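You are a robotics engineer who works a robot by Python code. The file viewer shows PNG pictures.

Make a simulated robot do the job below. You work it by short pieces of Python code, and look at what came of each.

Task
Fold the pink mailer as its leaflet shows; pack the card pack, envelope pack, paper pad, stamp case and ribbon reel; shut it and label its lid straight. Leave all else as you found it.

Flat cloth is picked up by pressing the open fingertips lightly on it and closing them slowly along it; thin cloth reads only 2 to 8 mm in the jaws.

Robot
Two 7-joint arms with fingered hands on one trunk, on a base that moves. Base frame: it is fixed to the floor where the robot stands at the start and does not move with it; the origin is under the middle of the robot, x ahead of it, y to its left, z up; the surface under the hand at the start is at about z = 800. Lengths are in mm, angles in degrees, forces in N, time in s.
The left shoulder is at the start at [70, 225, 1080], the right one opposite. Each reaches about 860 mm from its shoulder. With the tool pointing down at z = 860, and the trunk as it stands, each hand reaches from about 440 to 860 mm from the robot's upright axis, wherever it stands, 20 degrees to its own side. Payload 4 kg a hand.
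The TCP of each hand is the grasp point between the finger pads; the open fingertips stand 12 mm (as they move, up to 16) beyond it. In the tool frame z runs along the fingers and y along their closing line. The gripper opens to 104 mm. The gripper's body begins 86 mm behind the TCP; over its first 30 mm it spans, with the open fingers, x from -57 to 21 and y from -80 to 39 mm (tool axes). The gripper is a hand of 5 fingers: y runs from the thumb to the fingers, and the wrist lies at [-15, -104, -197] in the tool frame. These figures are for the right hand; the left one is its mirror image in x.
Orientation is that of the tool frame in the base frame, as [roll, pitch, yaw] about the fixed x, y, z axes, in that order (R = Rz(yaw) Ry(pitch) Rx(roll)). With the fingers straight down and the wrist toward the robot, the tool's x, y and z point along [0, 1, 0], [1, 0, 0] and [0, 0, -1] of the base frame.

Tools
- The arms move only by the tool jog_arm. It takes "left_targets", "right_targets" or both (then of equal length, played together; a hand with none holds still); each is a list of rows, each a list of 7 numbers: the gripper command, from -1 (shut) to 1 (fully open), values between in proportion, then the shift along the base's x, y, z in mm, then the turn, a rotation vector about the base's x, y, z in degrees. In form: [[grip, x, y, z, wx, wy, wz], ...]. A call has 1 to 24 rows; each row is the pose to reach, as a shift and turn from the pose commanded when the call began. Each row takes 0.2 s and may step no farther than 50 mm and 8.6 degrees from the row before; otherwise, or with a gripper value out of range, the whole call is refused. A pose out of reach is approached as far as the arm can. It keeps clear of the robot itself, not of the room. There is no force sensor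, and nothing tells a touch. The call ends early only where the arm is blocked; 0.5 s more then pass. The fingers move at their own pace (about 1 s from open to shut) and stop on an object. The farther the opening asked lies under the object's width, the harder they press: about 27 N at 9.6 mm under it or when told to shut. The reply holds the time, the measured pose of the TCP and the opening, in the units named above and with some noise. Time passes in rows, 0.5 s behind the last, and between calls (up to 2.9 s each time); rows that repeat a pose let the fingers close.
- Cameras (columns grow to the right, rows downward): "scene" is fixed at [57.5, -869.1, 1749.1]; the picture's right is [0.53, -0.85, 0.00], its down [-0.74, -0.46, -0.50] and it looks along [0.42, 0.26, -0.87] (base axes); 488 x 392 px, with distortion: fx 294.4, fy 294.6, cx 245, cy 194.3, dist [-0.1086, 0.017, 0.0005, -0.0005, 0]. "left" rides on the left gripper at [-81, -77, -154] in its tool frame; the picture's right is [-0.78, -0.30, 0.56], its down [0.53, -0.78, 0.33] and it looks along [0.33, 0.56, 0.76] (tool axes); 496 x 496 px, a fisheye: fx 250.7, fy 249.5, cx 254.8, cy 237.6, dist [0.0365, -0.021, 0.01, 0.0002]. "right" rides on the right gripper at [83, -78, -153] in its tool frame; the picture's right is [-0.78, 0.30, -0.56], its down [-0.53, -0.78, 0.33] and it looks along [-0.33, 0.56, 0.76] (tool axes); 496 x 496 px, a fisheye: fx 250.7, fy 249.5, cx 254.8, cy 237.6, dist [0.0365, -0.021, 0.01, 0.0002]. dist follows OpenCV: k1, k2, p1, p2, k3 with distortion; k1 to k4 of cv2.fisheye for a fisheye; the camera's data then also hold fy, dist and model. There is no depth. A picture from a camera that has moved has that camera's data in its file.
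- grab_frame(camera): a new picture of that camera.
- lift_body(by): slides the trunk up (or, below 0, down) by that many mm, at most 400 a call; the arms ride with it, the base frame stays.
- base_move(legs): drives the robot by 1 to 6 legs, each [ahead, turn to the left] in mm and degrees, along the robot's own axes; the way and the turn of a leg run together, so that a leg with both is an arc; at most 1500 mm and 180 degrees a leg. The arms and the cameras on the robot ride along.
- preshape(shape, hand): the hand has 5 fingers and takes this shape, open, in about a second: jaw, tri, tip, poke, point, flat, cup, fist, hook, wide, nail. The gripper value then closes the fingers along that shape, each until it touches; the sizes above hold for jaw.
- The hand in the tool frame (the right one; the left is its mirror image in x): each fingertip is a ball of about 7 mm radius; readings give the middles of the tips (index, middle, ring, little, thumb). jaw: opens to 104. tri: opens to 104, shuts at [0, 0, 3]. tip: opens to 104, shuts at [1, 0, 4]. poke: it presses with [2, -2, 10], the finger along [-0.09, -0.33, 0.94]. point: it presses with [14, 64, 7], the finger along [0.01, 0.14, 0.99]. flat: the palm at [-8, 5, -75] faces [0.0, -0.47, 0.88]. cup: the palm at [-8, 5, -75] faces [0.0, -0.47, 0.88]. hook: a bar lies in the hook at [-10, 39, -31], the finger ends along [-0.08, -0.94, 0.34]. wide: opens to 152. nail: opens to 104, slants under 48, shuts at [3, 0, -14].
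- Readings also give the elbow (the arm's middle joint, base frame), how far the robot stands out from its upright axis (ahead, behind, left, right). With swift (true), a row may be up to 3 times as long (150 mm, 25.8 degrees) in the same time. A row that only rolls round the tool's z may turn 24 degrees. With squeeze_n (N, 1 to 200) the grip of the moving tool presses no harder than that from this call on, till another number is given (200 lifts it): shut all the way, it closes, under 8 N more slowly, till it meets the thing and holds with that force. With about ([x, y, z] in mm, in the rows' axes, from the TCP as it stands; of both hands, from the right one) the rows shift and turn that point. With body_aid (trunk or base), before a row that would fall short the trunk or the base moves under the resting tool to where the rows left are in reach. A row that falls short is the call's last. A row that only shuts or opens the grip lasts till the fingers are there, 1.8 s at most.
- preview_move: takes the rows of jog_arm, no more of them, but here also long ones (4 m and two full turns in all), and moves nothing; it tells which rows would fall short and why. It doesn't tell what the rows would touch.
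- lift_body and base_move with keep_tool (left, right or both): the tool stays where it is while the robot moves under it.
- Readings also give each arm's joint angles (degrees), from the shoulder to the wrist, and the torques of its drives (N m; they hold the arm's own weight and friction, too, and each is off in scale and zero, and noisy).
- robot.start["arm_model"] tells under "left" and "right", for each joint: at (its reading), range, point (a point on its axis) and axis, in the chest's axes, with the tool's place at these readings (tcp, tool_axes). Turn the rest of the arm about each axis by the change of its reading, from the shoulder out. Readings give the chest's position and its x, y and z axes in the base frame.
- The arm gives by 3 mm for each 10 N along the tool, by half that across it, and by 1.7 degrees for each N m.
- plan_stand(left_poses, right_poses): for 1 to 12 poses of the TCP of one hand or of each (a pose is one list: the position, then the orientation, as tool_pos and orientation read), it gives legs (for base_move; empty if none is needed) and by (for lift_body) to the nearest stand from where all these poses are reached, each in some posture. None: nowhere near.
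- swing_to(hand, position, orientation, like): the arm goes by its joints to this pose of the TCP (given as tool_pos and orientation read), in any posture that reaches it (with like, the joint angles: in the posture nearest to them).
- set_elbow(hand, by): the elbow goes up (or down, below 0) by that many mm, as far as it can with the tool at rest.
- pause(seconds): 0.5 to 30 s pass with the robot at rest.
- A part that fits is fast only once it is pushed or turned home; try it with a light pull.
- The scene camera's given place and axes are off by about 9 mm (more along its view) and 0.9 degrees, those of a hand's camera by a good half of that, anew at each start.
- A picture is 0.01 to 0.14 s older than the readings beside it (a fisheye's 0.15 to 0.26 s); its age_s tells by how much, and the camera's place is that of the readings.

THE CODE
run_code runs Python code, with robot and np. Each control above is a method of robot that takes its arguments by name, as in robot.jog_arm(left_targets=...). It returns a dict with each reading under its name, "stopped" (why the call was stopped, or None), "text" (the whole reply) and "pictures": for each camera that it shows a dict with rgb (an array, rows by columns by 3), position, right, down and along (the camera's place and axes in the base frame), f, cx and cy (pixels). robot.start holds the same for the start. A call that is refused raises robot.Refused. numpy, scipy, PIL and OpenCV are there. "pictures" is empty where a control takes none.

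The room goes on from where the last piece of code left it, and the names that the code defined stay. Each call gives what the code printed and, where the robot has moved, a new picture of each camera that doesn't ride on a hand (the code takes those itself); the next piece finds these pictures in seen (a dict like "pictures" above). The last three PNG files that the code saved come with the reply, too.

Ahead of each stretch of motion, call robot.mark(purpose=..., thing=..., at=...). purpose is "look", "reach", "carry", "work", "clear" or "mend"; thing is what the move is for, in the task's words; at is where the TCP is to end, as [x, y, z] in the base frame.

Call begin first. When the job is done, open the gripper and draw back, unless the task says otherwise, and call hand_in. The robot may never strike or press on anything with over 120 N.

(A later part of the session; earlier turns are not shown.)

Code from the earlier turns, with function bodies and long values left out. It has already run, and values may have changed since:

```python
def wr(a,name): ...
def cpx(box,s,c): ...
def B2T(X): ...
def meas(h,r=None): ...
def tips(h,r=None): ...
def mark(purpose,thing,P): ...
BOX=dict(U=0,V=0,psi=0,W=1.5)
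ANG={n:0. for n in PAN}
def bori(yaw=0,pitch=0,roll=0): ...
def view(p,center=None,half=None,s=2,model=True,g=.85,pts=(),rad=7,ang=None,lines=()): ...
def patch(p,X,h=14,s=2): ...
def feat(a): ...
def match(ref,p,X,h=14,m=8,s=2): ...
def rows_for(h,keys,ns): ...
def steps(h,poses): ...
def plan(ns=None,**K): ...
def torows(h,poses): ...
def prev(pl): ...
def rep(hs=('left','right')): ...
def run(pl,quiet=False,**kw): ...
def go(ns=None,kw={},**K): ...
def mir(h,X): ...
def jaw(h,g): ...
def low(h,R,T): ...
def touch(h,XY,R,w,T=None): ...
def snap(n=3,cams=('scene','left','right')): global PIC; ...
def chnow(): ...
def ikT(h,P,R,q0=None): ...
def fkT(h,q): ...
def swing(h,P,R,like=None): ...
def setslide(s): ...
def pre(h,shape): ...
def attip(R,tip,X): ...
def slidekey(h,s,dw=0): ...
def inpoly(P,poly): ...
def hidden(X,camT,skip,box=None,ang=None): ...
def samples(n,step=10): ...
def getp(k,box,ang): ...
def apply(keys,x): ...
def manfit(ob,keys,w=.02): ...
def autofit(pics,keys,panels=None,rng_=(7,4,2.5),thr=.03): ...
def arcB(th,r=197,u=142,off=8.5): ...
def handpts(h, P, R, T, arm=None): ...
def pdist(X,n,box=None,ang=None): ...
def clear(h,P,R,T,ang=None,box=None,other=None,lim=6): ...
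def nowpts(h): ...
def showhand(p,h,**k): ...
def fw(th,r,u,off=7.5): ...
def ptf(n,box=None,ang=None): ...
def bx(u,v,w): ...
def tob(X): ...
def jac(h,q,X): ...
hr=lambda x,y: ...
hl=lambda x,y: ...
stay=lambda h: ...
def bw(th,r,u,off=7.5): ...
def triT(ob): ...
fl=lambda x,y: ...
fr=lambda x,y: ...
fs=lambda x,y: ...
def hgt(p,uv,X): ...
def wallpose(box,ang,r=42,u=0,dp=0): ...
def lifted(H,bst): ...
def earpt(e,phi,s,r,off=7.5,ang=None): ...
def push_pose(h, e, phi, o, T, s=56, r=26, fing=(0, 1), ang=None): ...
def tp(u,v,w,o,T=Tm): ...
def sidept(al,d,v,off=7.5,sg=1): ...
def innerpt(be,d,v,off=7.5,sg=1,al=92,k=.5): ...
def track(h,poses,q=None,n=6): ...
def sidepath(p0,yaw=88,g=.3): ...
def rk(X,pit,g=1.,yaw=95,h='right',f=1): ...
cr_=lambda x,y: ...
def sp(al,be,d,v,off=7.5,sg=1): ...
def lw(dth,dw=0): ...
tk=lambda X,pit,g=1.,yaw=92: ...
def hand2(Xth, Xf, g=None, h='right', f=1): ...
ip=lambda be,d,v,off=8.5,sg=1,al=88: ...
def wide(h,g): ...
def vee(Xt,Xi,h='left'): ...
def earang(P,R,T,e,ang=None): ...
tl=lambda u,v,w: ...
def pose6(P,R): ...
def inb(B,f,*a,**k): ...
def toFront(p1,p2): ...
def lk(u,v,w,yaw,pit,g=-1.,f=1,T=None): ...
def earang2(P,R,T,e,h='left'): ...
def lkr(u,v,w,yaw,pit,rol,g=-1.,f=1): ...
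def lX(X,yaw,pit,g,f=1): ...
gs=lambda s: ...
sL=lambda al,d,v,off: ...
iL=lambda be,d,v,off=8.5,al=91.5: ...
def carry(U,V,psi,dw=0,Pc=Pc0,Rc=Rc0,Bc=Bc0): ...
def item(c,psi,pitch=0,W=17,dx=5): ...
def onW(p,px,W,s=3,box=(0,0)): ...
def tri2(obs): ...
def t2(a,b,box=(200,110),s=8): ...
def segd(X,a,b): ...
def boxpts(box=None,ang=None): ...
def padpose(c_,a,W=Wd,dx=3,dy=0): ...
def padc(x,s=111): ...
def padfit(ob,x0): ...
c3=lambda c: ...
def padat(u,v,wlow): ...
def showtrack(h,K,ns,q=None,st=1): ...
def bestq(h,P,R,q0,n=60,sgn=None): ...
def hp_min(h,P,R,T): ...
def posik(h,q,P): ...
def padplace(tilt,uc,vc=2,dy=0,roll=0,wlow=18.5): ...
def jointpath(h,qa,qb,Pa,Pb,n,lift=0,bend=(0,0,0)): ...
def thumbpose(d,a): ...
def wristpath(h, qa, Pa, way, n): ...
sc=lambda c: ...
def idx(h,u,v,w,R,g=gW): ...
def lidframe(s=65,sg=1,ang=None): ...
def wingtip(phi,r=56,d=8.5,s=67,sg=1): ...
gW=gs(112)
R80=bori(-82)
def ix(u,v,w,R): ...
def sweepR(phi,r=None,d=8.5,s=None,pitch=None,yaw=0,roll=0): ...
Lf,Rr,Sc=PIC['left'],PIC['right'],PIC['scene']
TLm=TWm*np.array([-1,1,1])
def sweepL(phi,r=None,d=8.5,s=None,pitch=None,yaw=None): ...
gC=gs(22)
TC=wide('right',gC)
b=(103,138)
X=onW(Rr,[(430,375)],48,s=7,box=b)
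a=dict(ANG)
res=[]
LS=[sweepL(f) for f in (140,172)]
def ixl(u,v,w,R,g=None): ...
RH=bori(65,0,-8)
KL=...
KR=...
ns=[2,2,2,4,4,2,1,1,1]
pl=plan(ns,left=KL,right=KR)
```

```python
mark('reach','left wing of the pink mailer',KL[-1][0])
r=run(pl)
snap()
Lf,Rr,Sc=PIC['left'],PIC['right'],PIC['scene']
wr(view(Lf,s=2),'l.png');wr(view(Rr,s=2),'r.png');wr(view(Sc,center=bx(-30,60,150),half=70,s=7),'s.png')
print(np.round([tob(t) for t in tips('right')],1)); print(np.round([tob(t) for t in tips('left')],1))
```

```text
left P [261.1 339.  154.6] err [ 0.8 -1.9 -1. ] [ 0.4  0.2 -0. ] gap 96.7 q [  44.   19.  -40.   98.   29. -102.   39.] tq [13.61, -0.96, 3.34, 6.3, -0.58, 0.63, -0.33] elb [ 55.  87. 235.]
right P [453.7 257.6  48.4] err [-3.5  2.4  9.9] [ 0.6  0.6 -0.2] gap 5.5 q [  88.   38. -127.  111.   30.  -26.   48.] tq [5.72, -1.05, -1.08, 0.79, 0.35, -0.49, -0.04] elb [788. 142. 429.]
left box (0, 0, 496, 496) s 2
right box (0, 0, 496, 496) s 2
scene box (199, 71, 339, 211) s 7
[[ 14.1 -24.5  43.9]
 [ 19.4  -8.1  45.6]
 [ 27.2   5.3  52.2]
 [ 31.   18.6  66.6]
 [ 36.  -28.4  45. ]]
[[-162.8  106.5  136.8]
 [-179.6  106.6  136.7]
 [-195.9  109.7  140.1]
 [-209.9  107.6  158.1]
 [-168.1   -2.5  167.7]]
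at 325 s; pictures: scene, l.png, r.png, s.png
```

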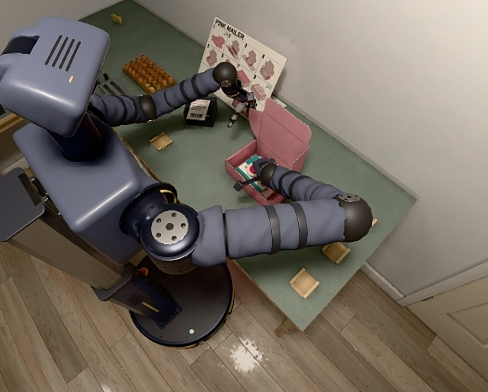

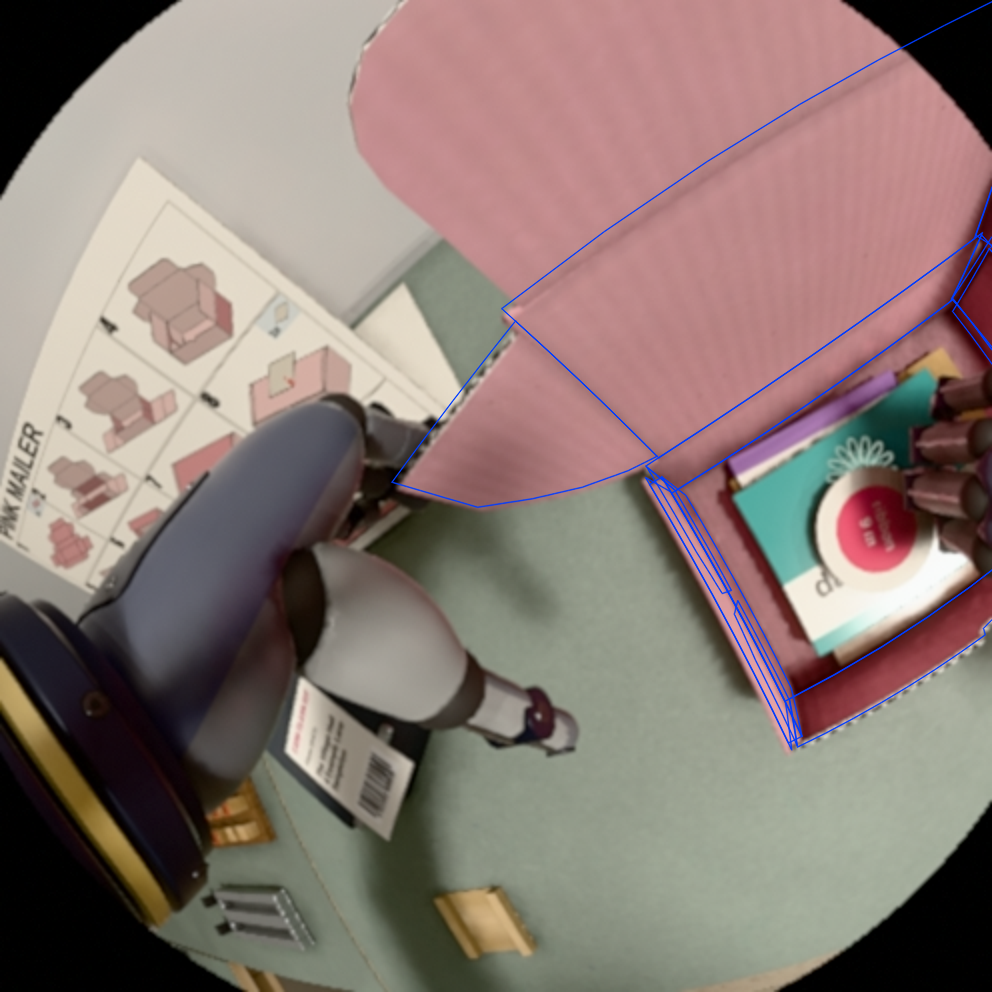

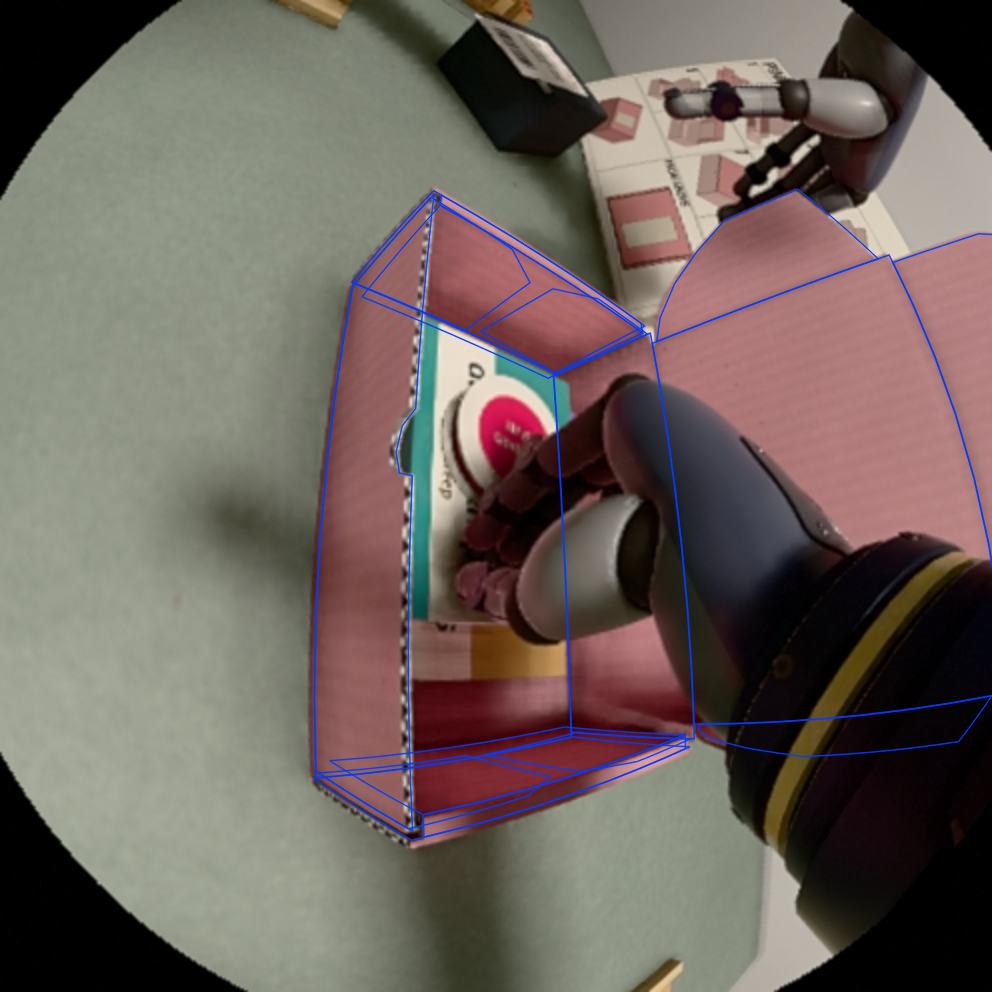

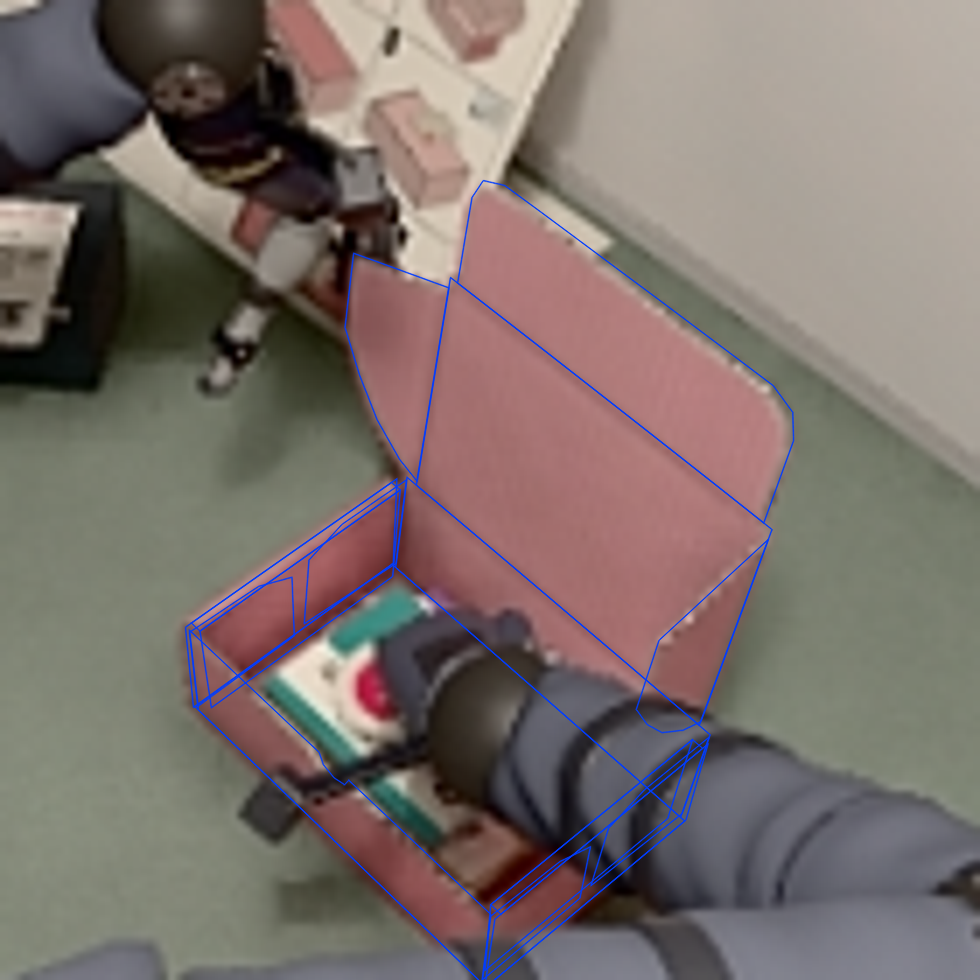

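```python
phis=[0,12,26,42,60,80,100,120,137,150]
KL=[ixl(-162,103,139,bori(0,-15))]+[sweepL(p,yaw=np.interp(p,[0,90,160],[0,-2,-4])) for p in phis]+[ixl(-57,61,149,bori(-4,25)),ixl(-56,68,149,bori(-4,26)),ixl(-56,71,149,bori(-4,26))]
ns=[1]*len(KL)
pl=plan(ns,left=KL)
a=dict(ANG); a['wL']=180
for P,R,g in pl['left']: print(np.round(tob(P+R@TLm[0])),clear('left',P,R,TLm,ang=a,other=nowpts('right'),lim=3))
print(prev(pl)['text'][:30],len(pl['left']))
```

```text
[-162.  103.  139.] {'hands': (152, 'th')}
[-162.   95.  138.] {'hands': (151, 'th')}
[-163.   83.  140.] {'hands': (151, 'th')}
[-160.   69.  141.] {'hands': (150, 'th')}
[-153.   55.  143.] {'hands': (143, 'cam')}
[-141.   42.  144.] {'hands': (129, 'cam')}
[-123.   34.  149.] {'hands': (113, 'cam')}
[-104.   33.  152.] {'hands': (97, 'cam')}
[-86.  38. 155.] {'hands': (77, 'cam')}
[-73.  46. 154.] {'hands': (55, 'cam')}
[-64.  55. 153.] {'hands': (40, 'cam')}
[-57.  61. 149.] {'hands': (21, 'cam')}
[-56.  68. 149.] {'hands': (20, 'cam')}
[-56.  71. 149.] {'hands': (21, 'cam')}
14 rows: every row is in reach
left fingertips at the last pose, as now bent (base frame): [[678.0, -571.0, 948.0], [684.0, -555.0, 948.0], [688.0, -539.0, 952.0], [682.0, -521.0, 965.0], [584.0, -529.0, 900.0]]
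every row is in reach
left fin 14
at 325 s; pictures: scene
```

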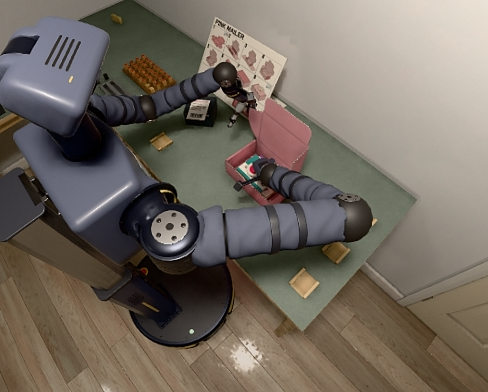

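```python
KL=[ixl(-162,103,139,bori(0,-15))]+[sweepL(p,yaw=np.interp(p,[0,90,150],[0,-3,-9])) for p in phis]+[ixl(-57,61,149,bori(-9,24)),ixl(-56,68,149,bori(-8,24)),ixl(-56,71,149,bori(-8,24))]
pl=plan(ns,left=KL)
for P,R,g in pl['left'][-4:]: print(np.round(tob(P+R@TLm[0])),clear('left',P,R,TLm,ang=a,other=nowpts('right'),lim=3))
print(prev(pl)['text'][:30],len(pl['left']))
mark('work','left wing of the pink mailer',KL[-1][0])
r=run(pl)
snap()
Lf,Rr,Sc=PIC['left'],PIC['right'],PIC['scene']
ANG['wL']=168
wr(view(Lf,s=2),'l.png');wr(view(Rr,center=bx(-70,60,140),half=70,s=7),'r.png');wr(view(Sc,center=bx(-30,60,150),half=70,s=7),'s.png')
```

```text
[-64.  55. 153.] {'hands': (52, 'cam')}
[-57.  61. 149.] {'hands': (37, 'cam')}
[-56.  68. 149.] {'hands': (35, 'cam')}
[-56.  71. 149.] {'hands': (36, 'cam')}
14 rows: every row is in reach
left fingertips at the last pose, as now bent (base frame): [[678.0, -571.0, 948.0], [685.0, -555.0, 948.0], [691.0, -540.0, 952.0], [686.0, -522.0, 965.0], [586.0, -522.0, 903.0]]
every row is in reach
left fin 14
left P [355.7 301.2 130.9] err [-3.6 -1.9  1.8] [-0.2 -2.3 -0.8] gap 96.7 q [ 26.  23. -57. 118. -13. -72.  56.] tq [7.93, -6.98, -1.05, 8.24, 0.15, 2.13, -0.71] elb [ 39.   1. 173.]
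right P [453.1 259.   49.7] err [-4.1  3.8 11.2] [ 0.7  0.4 -0.1] gap 6.8 q [  88.   38. -128.  111.   30.  -25.   48.] tq [6.16, -1.09, 0.43, 0.53, 0.25, -0.13, -0.04] elb [790. 139. 427.]
left box (0, 0, 496, 496) s 2
right box (305, 98, 445, 238) s 7
scene box (199, 71, 339, 211) s 7
at 328 s; pictures: scene, l.png, r.png, s.png
```

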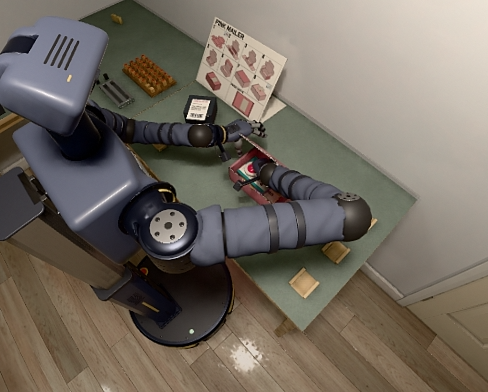

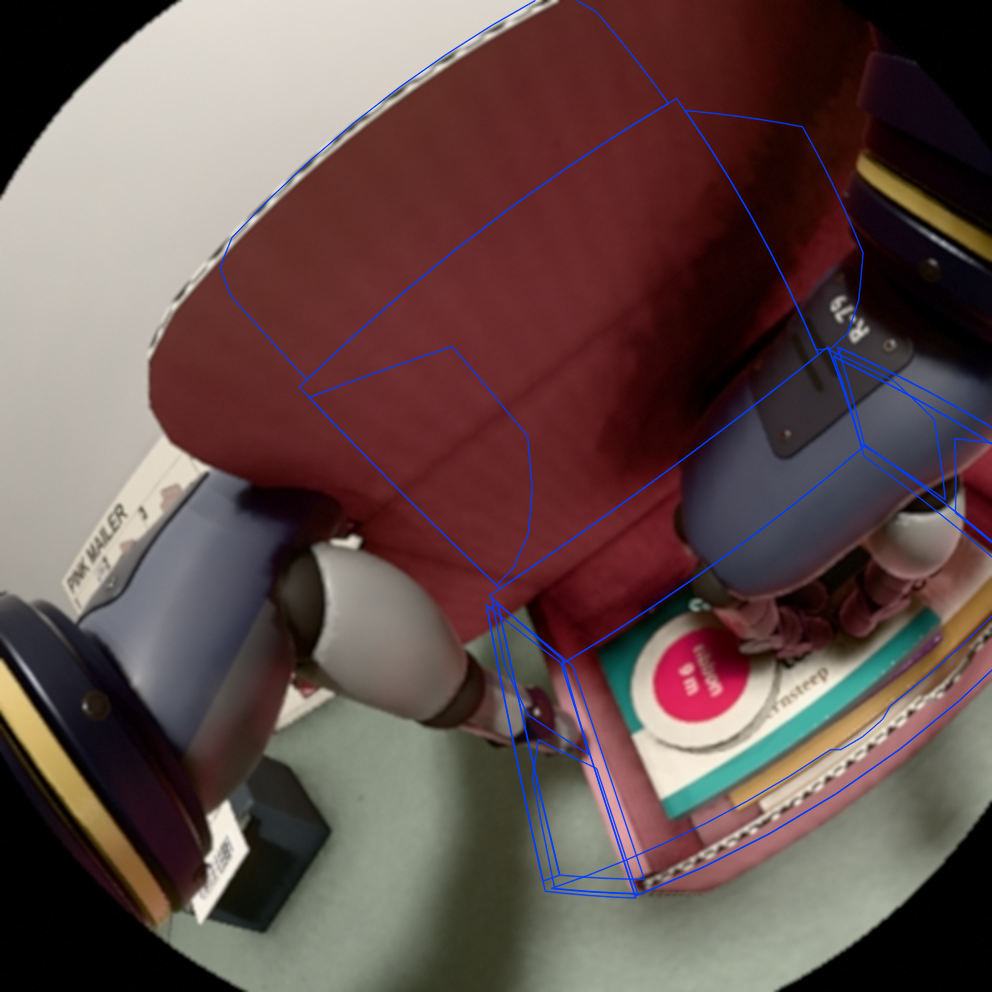

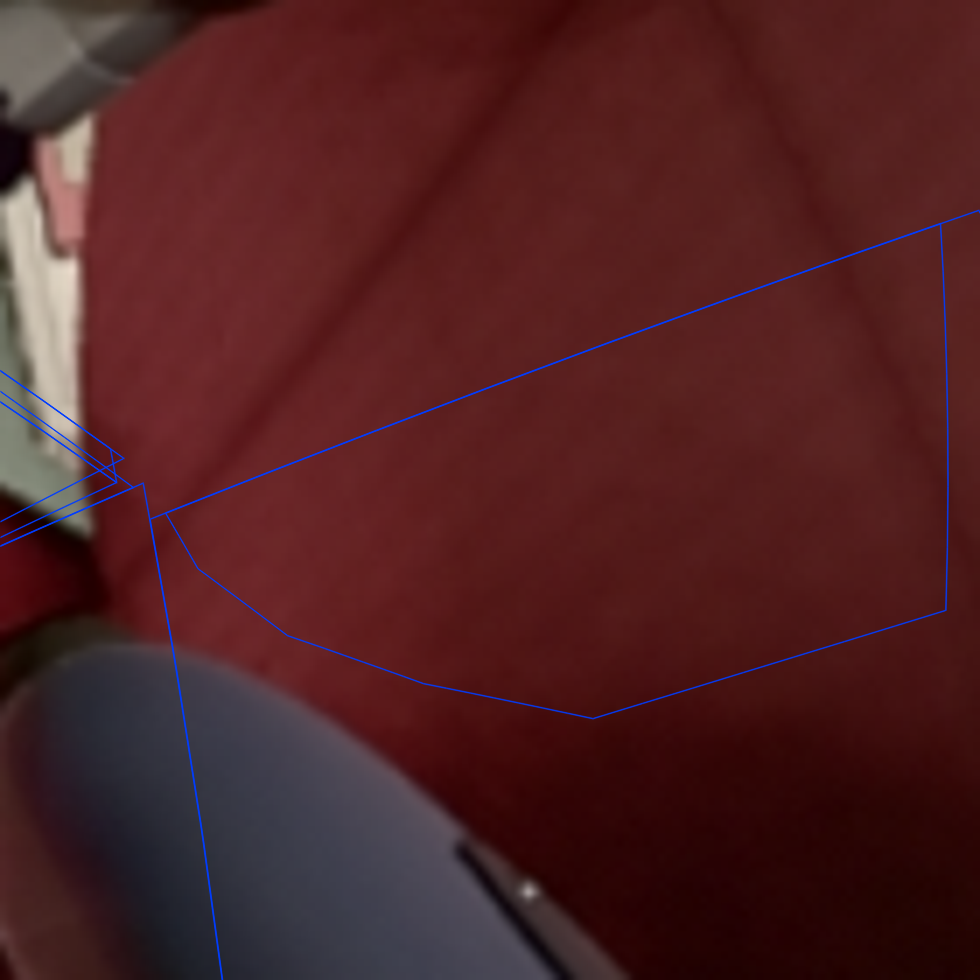

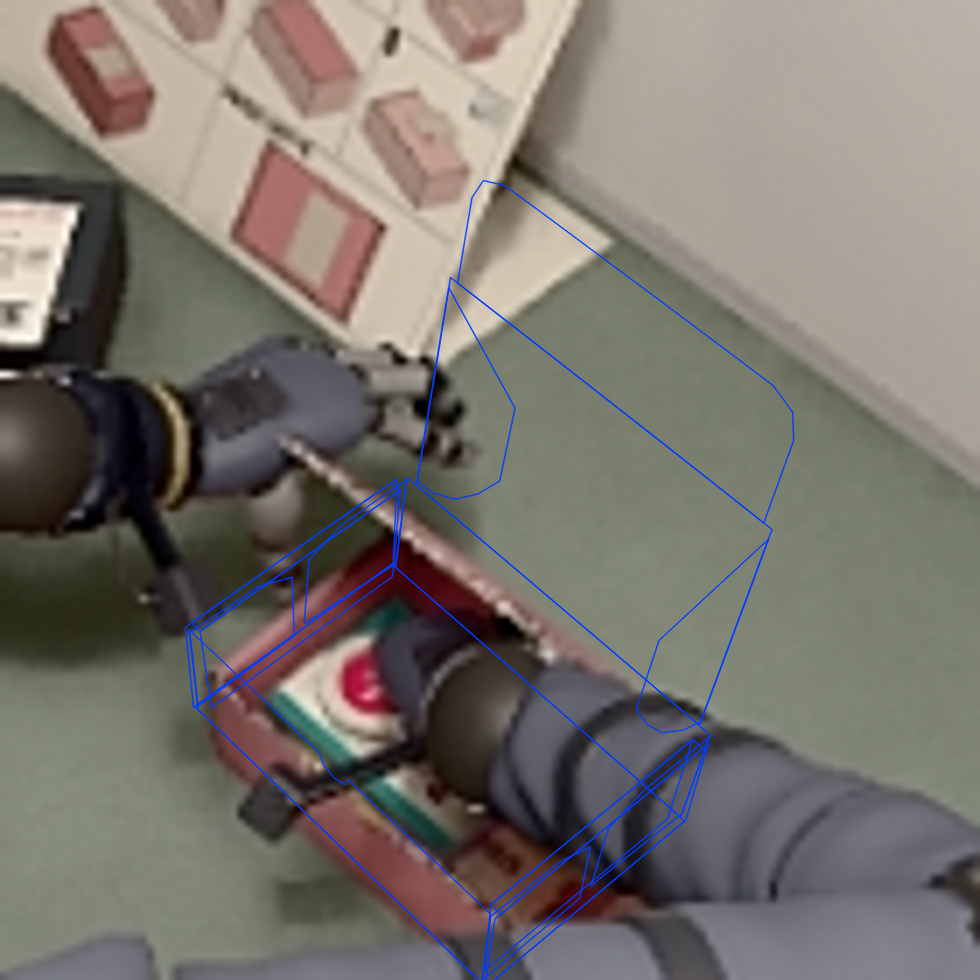

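```python
wr(view(Lf,s=2,model=False,g=0.7),'l.png');wr(view(Rr,s=2,model=False,g=0.7),'r.png');wr(view(Sc,center=bx(0,0,100),half=70,s=7,model=False),'s.png')
print(np.round([tob(t) for t in tips('right')],1)); print(np.round([tob(t) for t in tips('left')],1))
```

```text
left box (0, 0, 496, 496) s 2
right box (0, 0, 496, 496) s 2
scene box (192, 94, 332, 234) s 7
[[ 12.5 -22.3  45.2]
 [ 20.2  -7.3  47.9]
 [ 26.5   6.7  53.5]
 [ 29.7  19.8  67.3]
 [ 32.3 -27.6  46.1]]
[[ -60.2   68.3  150.1]
 [ -76.8   71.5  149.6]
 [ -93.    74.2  153.5]
 [-109.3   63.8  165.6]
 [ -79.7  -33.8  105.9]]
at 328 s; pictures: l.png, r.png, s.png
```

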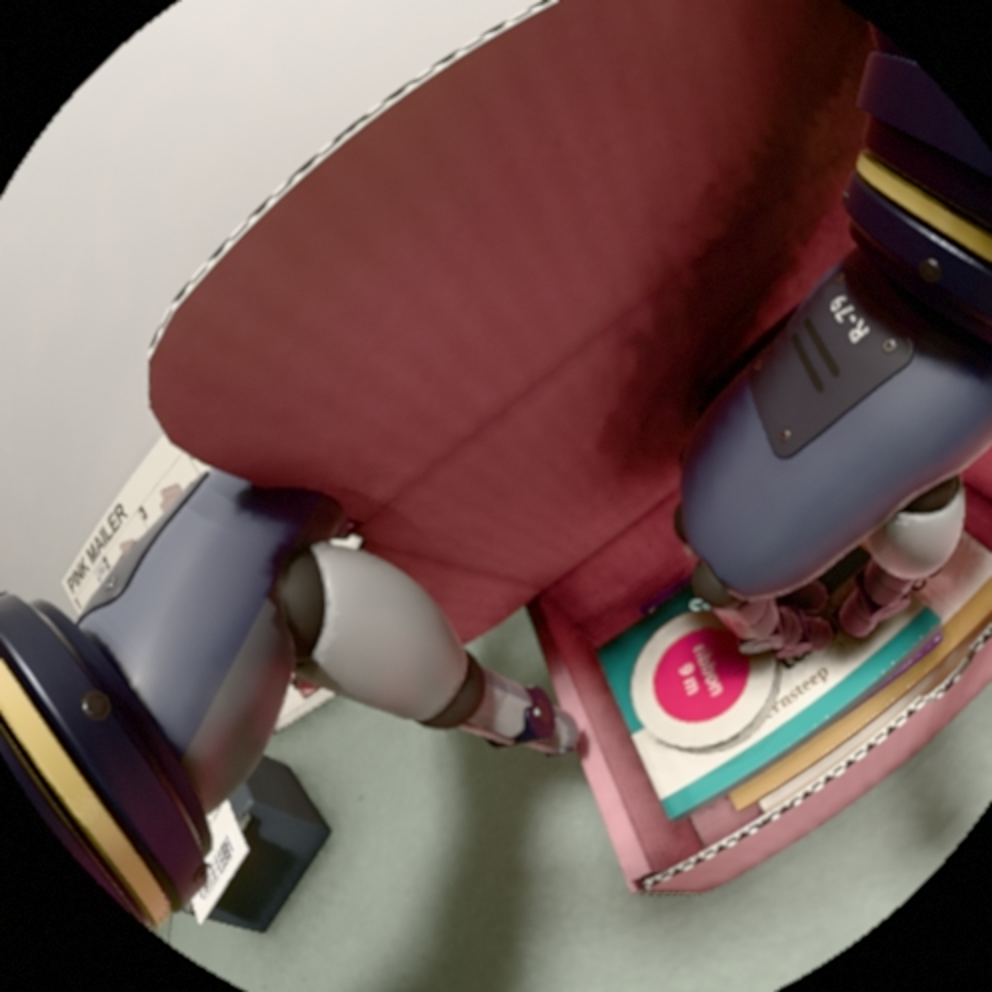

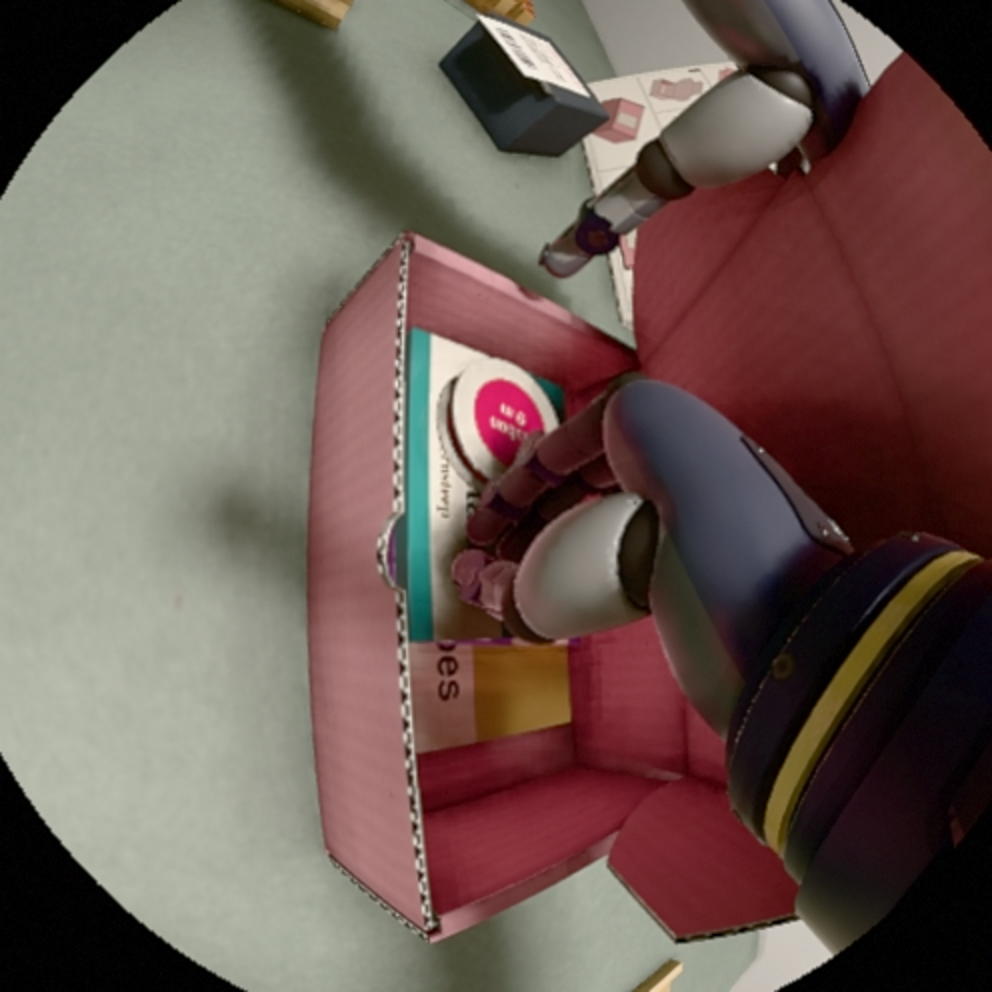

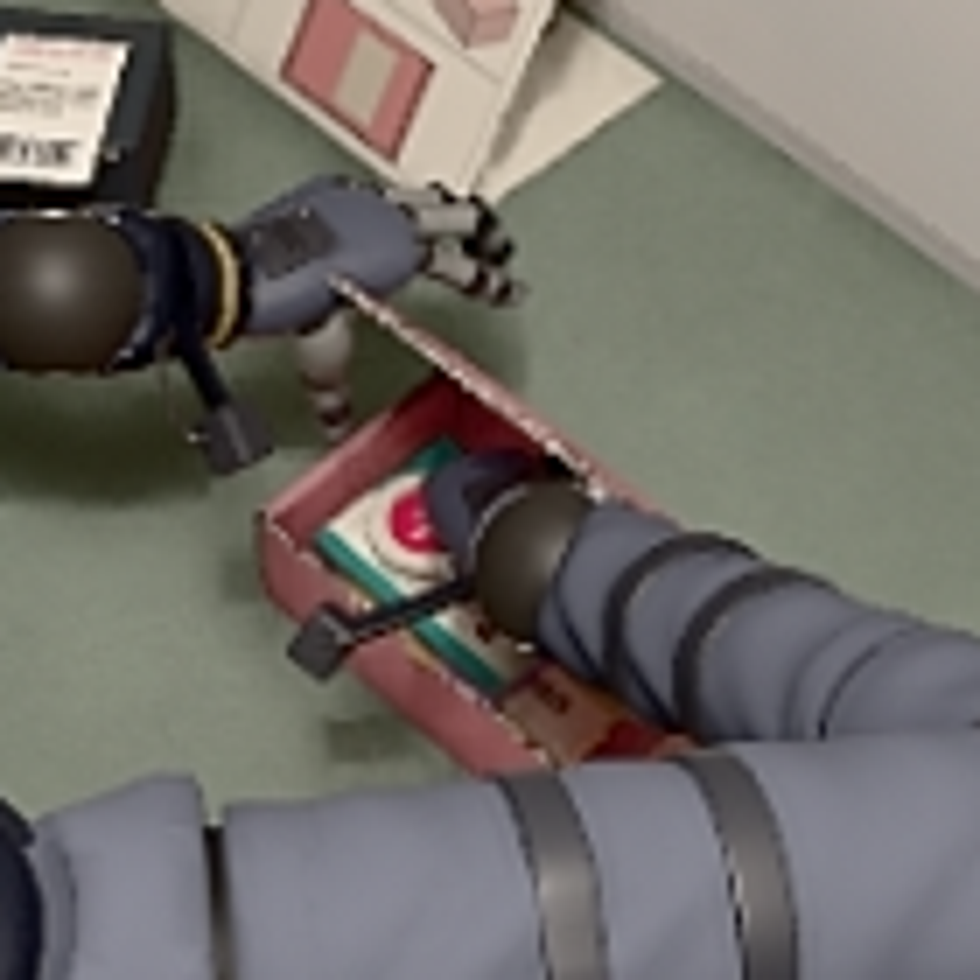

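```python
bs=(192,94); z=(0,0)
BOX.update(U=465,V=275,psi=5); ANG.update(B=90,lid=30,wL=5,wR=90)
ob=[(Lf,'F',[-112.5,-149,0],cpx(z,2,(642,886))),(Rr,'F',[-112.5,-149,0],cpx(z,2,(404,238))),(Rr,'F',[112.5,-149,0],cpx(z,2,(433,930))),
    (Rr,'F',[-112.5,-74,0],cpx(z,2,(323,330))),(Rr,'F',[112.5,-74,0],cpx(z,2,(328,852))),(Rr,'F',[0,-138,0],cpx(z,2,(383,552))),
    (Sc,'F',[-112.5,-149,0],cpx(bs,7,(260,515))),
    (Rr,'wR',[171.5,264,0],cpx(z,2,(677,941))),(Rr,'wR',[171.5,214,0],cpx(z,2,(609,862))),
    (Rr,'tuck',[-100,293.5,0],cpx(z,2,(808,172))),(Lf,'tuck',[-100,293.5,0],cpx(z,2,(356,525))),
    (Lf,'lid',[-105,152,0],cpx(z,2,(533,592))),(Rr,'lid',[-105,152,0],cpx(z,2,(640,362))),
    (Lf,'tuck',[-95,358,0],cpx(z,2,(148,375)))]
manfit(ob,['U','V','psi','B','lid','wR','tuck'])
wr(view(Lf,s=2,g=0.7),'l.png');wr(view(Rr,s=2,g=0.7),'r.png');wr(view(Sc,center=bx(-30,0,100),half=70,s=7),'s.png')
```

```text
{'U': 455.6, 'V': 277.6, 'psi': 3.1, 'B': 88.2, 'lid': 35.8, 'wR': 84.9, 'tuck': -6.7} [ 2.   0.9 -0.9 -0.8  0.  -3.2 -0.5  0.9  1.7 -4.4 -0.7  0.5  0.2  0.7 -1.2 -0.9  1.3  1.  -3.8  2.4  3.5 -3.1  1.4 -3.8  3.   0.7 -6.1 -0.8]
left box (0, 0, 496, 496) s 2
right box (0, 0, 496, 496) s 2
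scene box (190, 94, 330, 234) s 7
at 328 s; pictures: l.png, r.png, s.png
```

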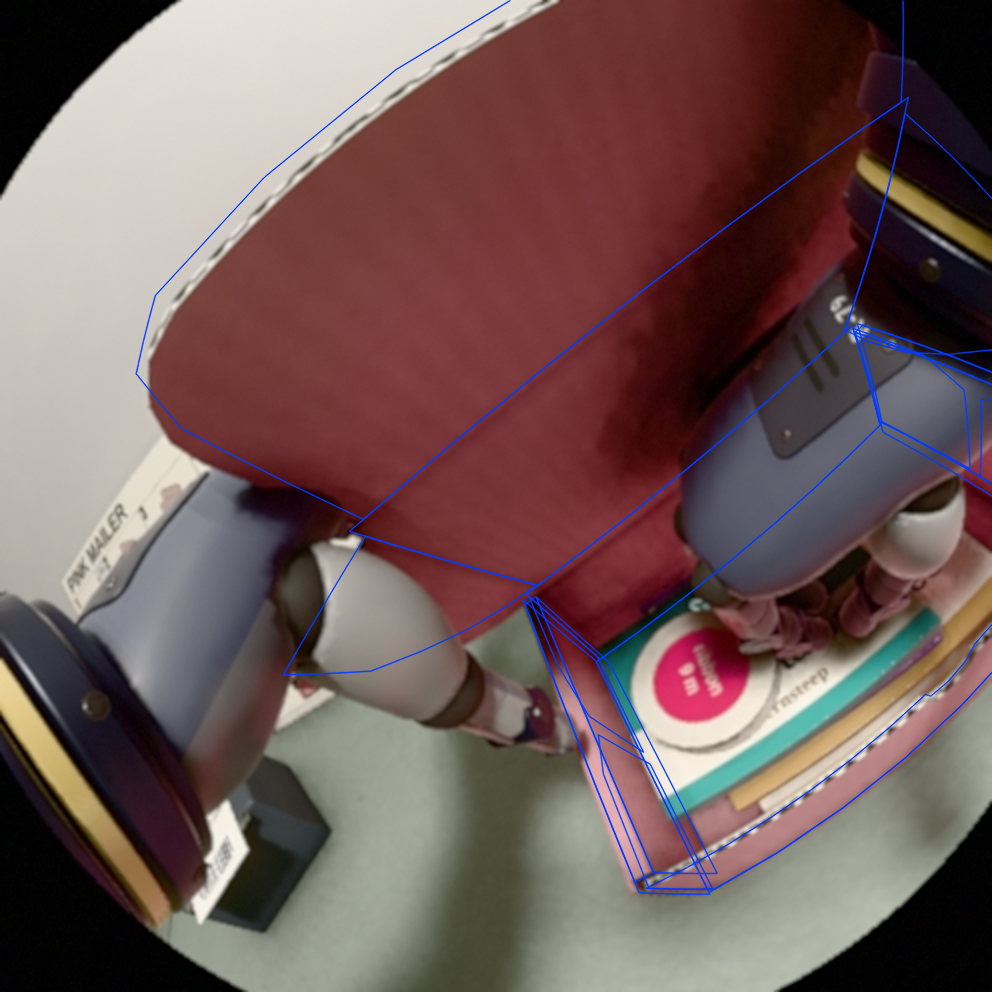

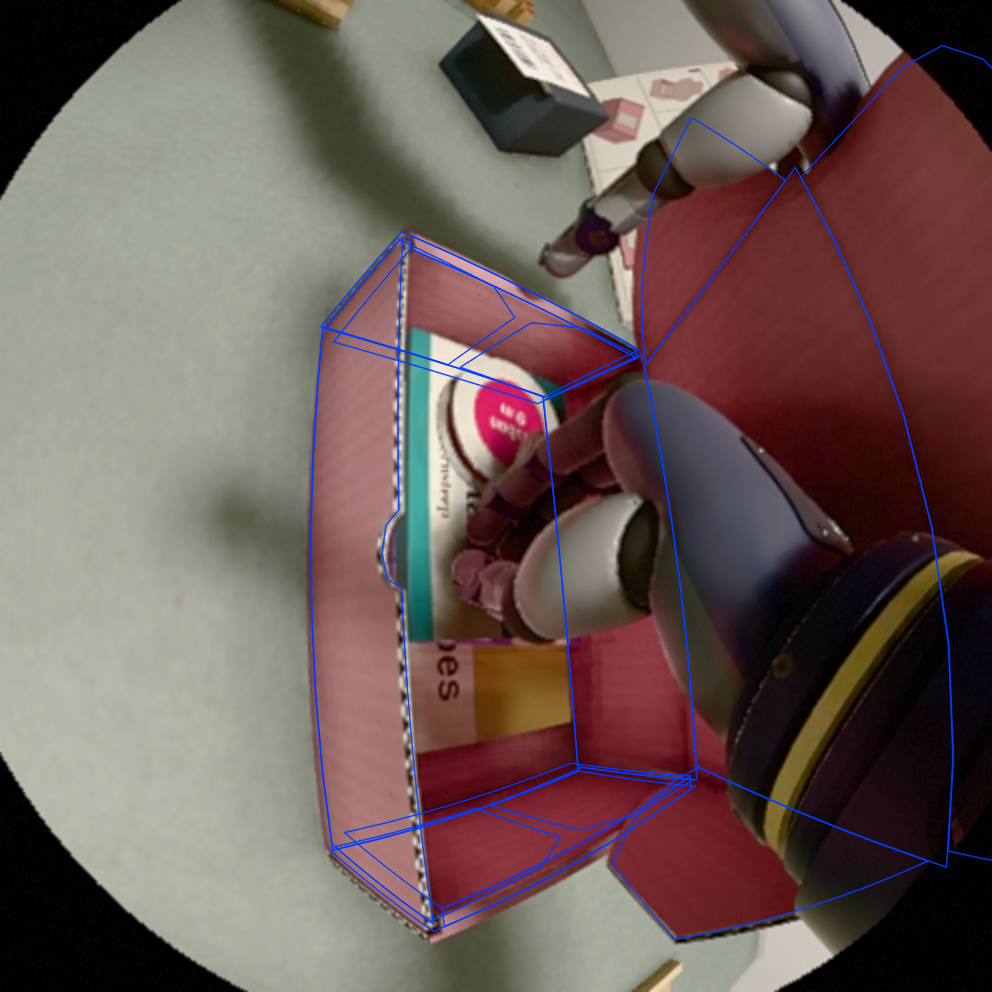

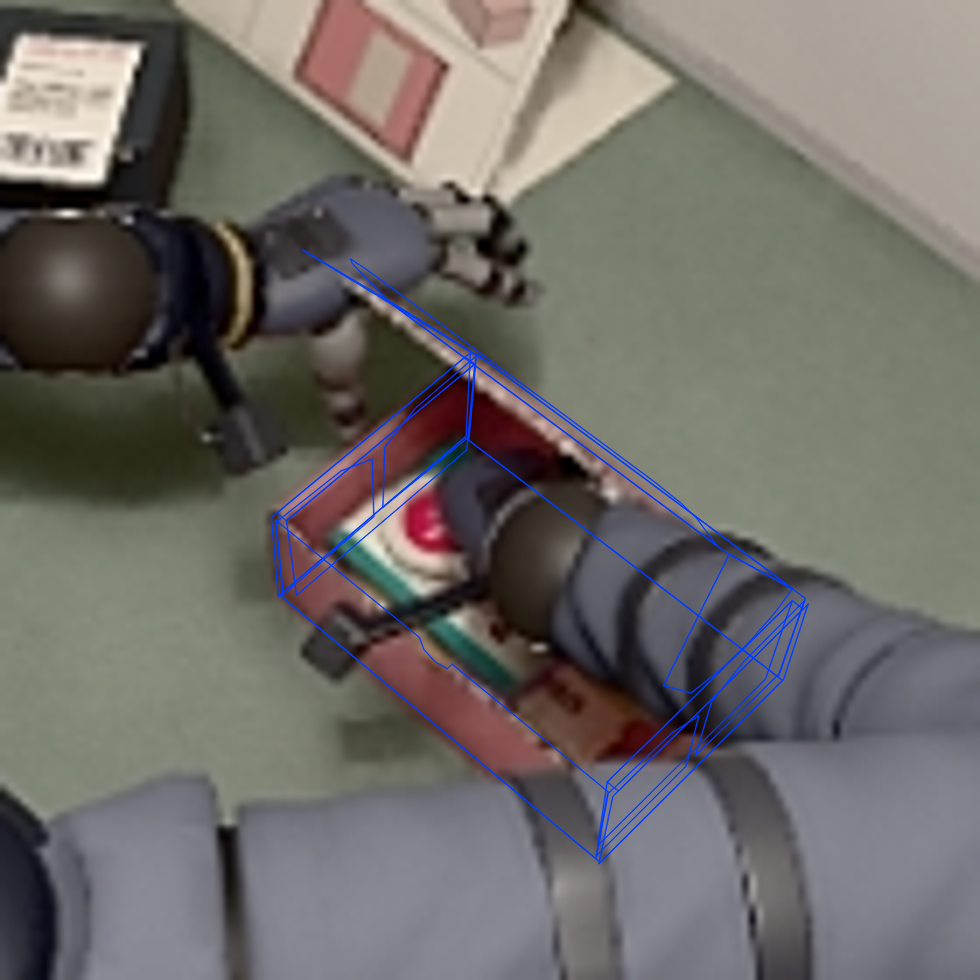

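```python
manfit(ob,['U','V','psi','B','lid','wR','tuck','rx','ry','W'])
print(BOX)
wr(view(Lf,center=bx(-40,0,40),half=100,s=5,g=0.7,model=False),'l.png');wr(view(Rr,center=bx(0,0,30),half=130,s=4,g=0.7,model=False),'r.png');wr(view(Rr,s=2,g=0.7),'r2.png')
```

```text
{'U': 456.0, 'V': 275.5, 'psi': 2.8, 'B': 89.4, 'lid': 34.6, 'wR': 85.4, 'tuck': -7.6, 'rx': -1.4, 'ry': -0.4, 'W': 0.9} [ 0.6  0.8  0.2 -1.8  1.4 -1.8 -1.6  0.1 -0.  -2.7 -0.1 -0.6  0.1  0.4  0.4 -1.2  0.5  1.3 -4.8  3.1  3.3 -2.2  3.4 -1.7  0.4  1.4 -4.5 -0.8]
{'U': 456.0350361843964, 'V': 275.53359832376145, 'psi': 2.772220885757177, 'W': 0.8594024143981239, 'rx': -1.4102517940184653, 'ry': -0.4201999426911258}
left box (276, 222, 476, 422) s 5
right box (116, 155, 376, 415) s 4
right box (0, 0, 496, 496) s 2
at 328 s; pictures: l.png, r.png, r2.png
```

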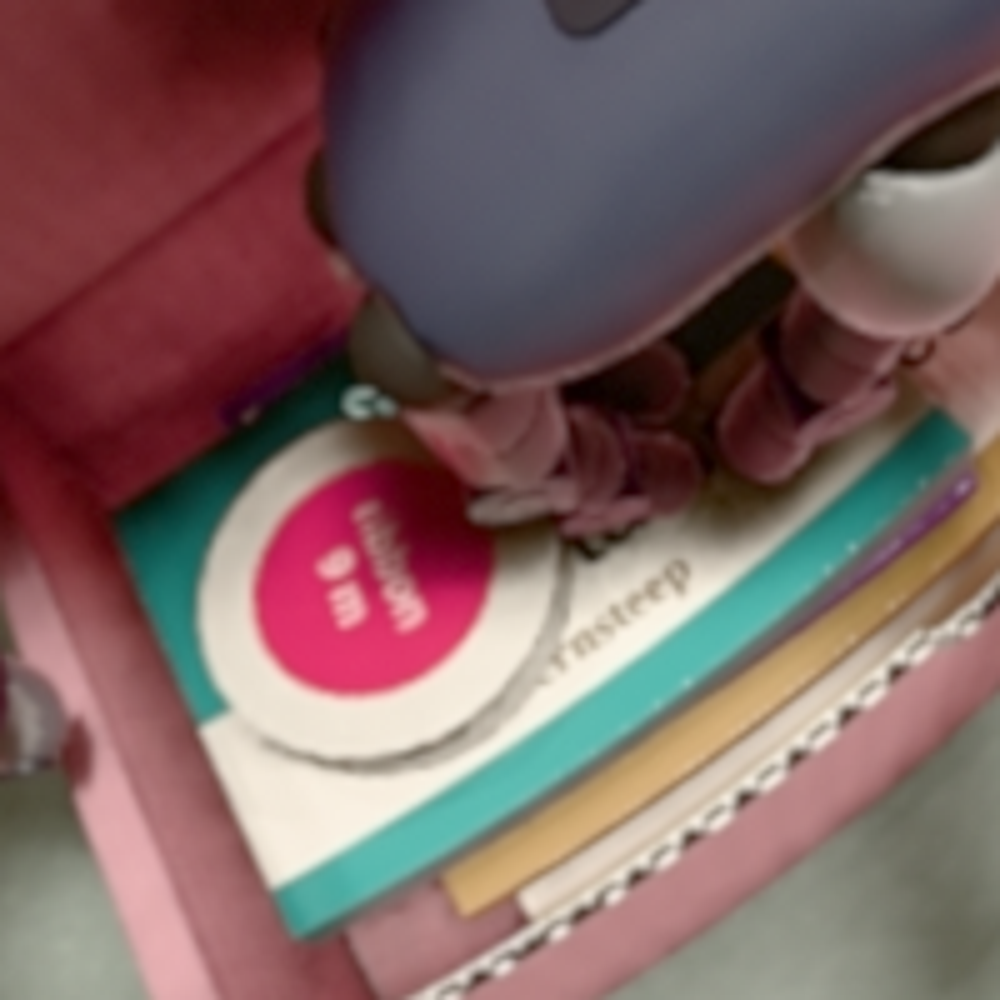

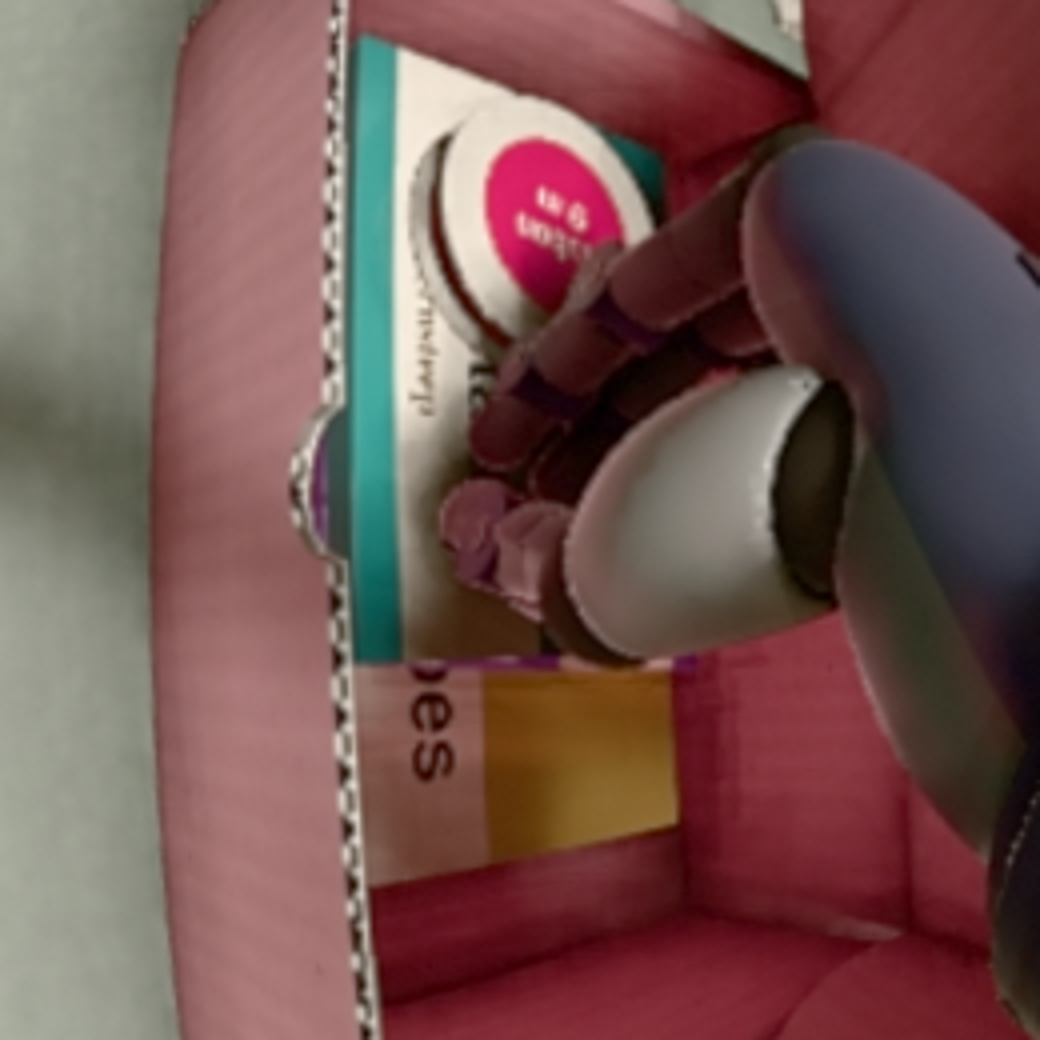

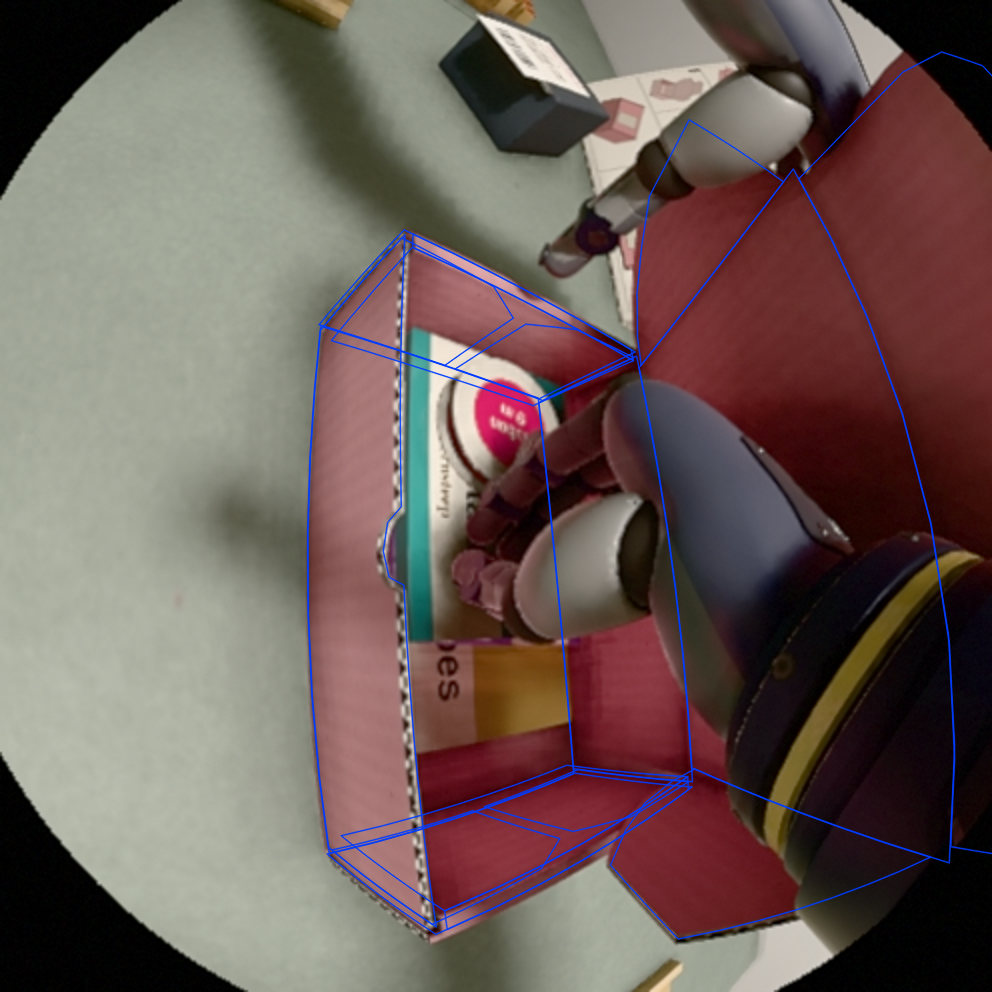

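```python
BOX.update(rx=0,ry=0,W=1,V=276.5); ANG.update(tuck=0,wR=87,B=89,lid=34,wL=5)
bl=(276,222)
print([np.round(tob(x),1) for x in onW(Lf,[(108,518),(272,895),(938,408)],35.5,s=5,box=bl)])
print([np.round(tob(x),1) for x in onW(Lf,[(375,580)],48,s=5,box=bl)])
print([np.round(tob(x),1) for x in onW(Rr,[(358,33),(357,660),(662,160)],35.5,s=4,box=(116,155))])
P0,R0,_=stay('left'); print(np.round(tob(P0+R0@TLm[0])))
KL=[ixl(-112,74,151,bori(-10,18)),ixl(-145,78,148,bori(-5,7)),ixl(-163,82,141,bori(0,-3))]
ns=[2,2,2]
pl=plan(ns,left=KL)
for lam in (34,18):
  a=dict(ANG); a['lid']=lam
  for P,R,g in pl['left']: print(lam,np.round(tob(P+R@TLm[0])),clear('left',P,R,TLm,ang=a,other=nowpts('right'),lim=6))
print(clear('left',*meas('left'),TLm,lim=6)); Pm,Rm=meas('right'); TCm=(tips('right')-Pm)@Rm; print(clear('right',Pm,Rm,TCm,lim=15))
```

```text
[array([-104.8,   53.6,   35.5]), array([-107.8,  -35. ,   35.5]), array([ 24.5, -39.2,  35.5])]
[array([-65.2,  -1.8,  48. ])]
[array([-105.4,  -44.7,   35.5]), array([ 26.9, -47.5,  35.5]), array([-100.4,   53.7,   35.5])]
[-78.  81. 149.]
34 [-93.  77. 150.] {'lid:palm': 5.5, 'tuck:palm': -5.2, 'hands': (48, 'cam')}
34 [-112.   74.  151.] {'hands': (67, 'cam')}
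34 [-130.   76.  150.] {'hands': (88, 'cam')}
34 [-145.   78.  148.] {'hands': (100, 'cam')}
34 [-156.   80.  144.] {'hands': (106, 'cam')}
34 [-163.   82.  141.] {'hands': (111, 'cam')}
18 [-93.  77. 150.] {'lid:palm': -0.7, 'lid:f0': -10.7, 'lid:f1': 1.0, 'tuck:palm': -0.9, 'tuck:f0': -2.6, 'wL:palm': 2.4, 'wL:f0': -4.3, 'wL:f3': 4.2, 'wL:f2': -0.6, 'wL:f1': -5.4, 'hands': (48, 'cam')}
18 [-112.   74.  151.] {'lid:palm': 4.0, 'lid:f0': 0.2, 'wL:palm': 5.3, 'wL:f0': -7.9, 'wL:f1': 1.8, 'hands': (67, 'cam')}
18 [-130.   76.  150.] {'wL:f0': 2.3, 'hands': (88, 'cam')}
18 [-145.   78.  148.] {'hands': (100, 'cam')}
18 [-156.   80.  144.] {'hands': (106, 'cam')}
18 [-163.   82.  141.] {'hands': (111, 'cam')}
{'lid:palm': 2.9, 'tuck:palm': -10.9}
{'lid:palm': 1.4, 'lid:f3': 4.4, 'lid:wrist': 11.2, 'tuck:palm': 7.7, 'tuck:wrist': -6.1}
at 328 s; pictures: none, as the robot has not moved
```

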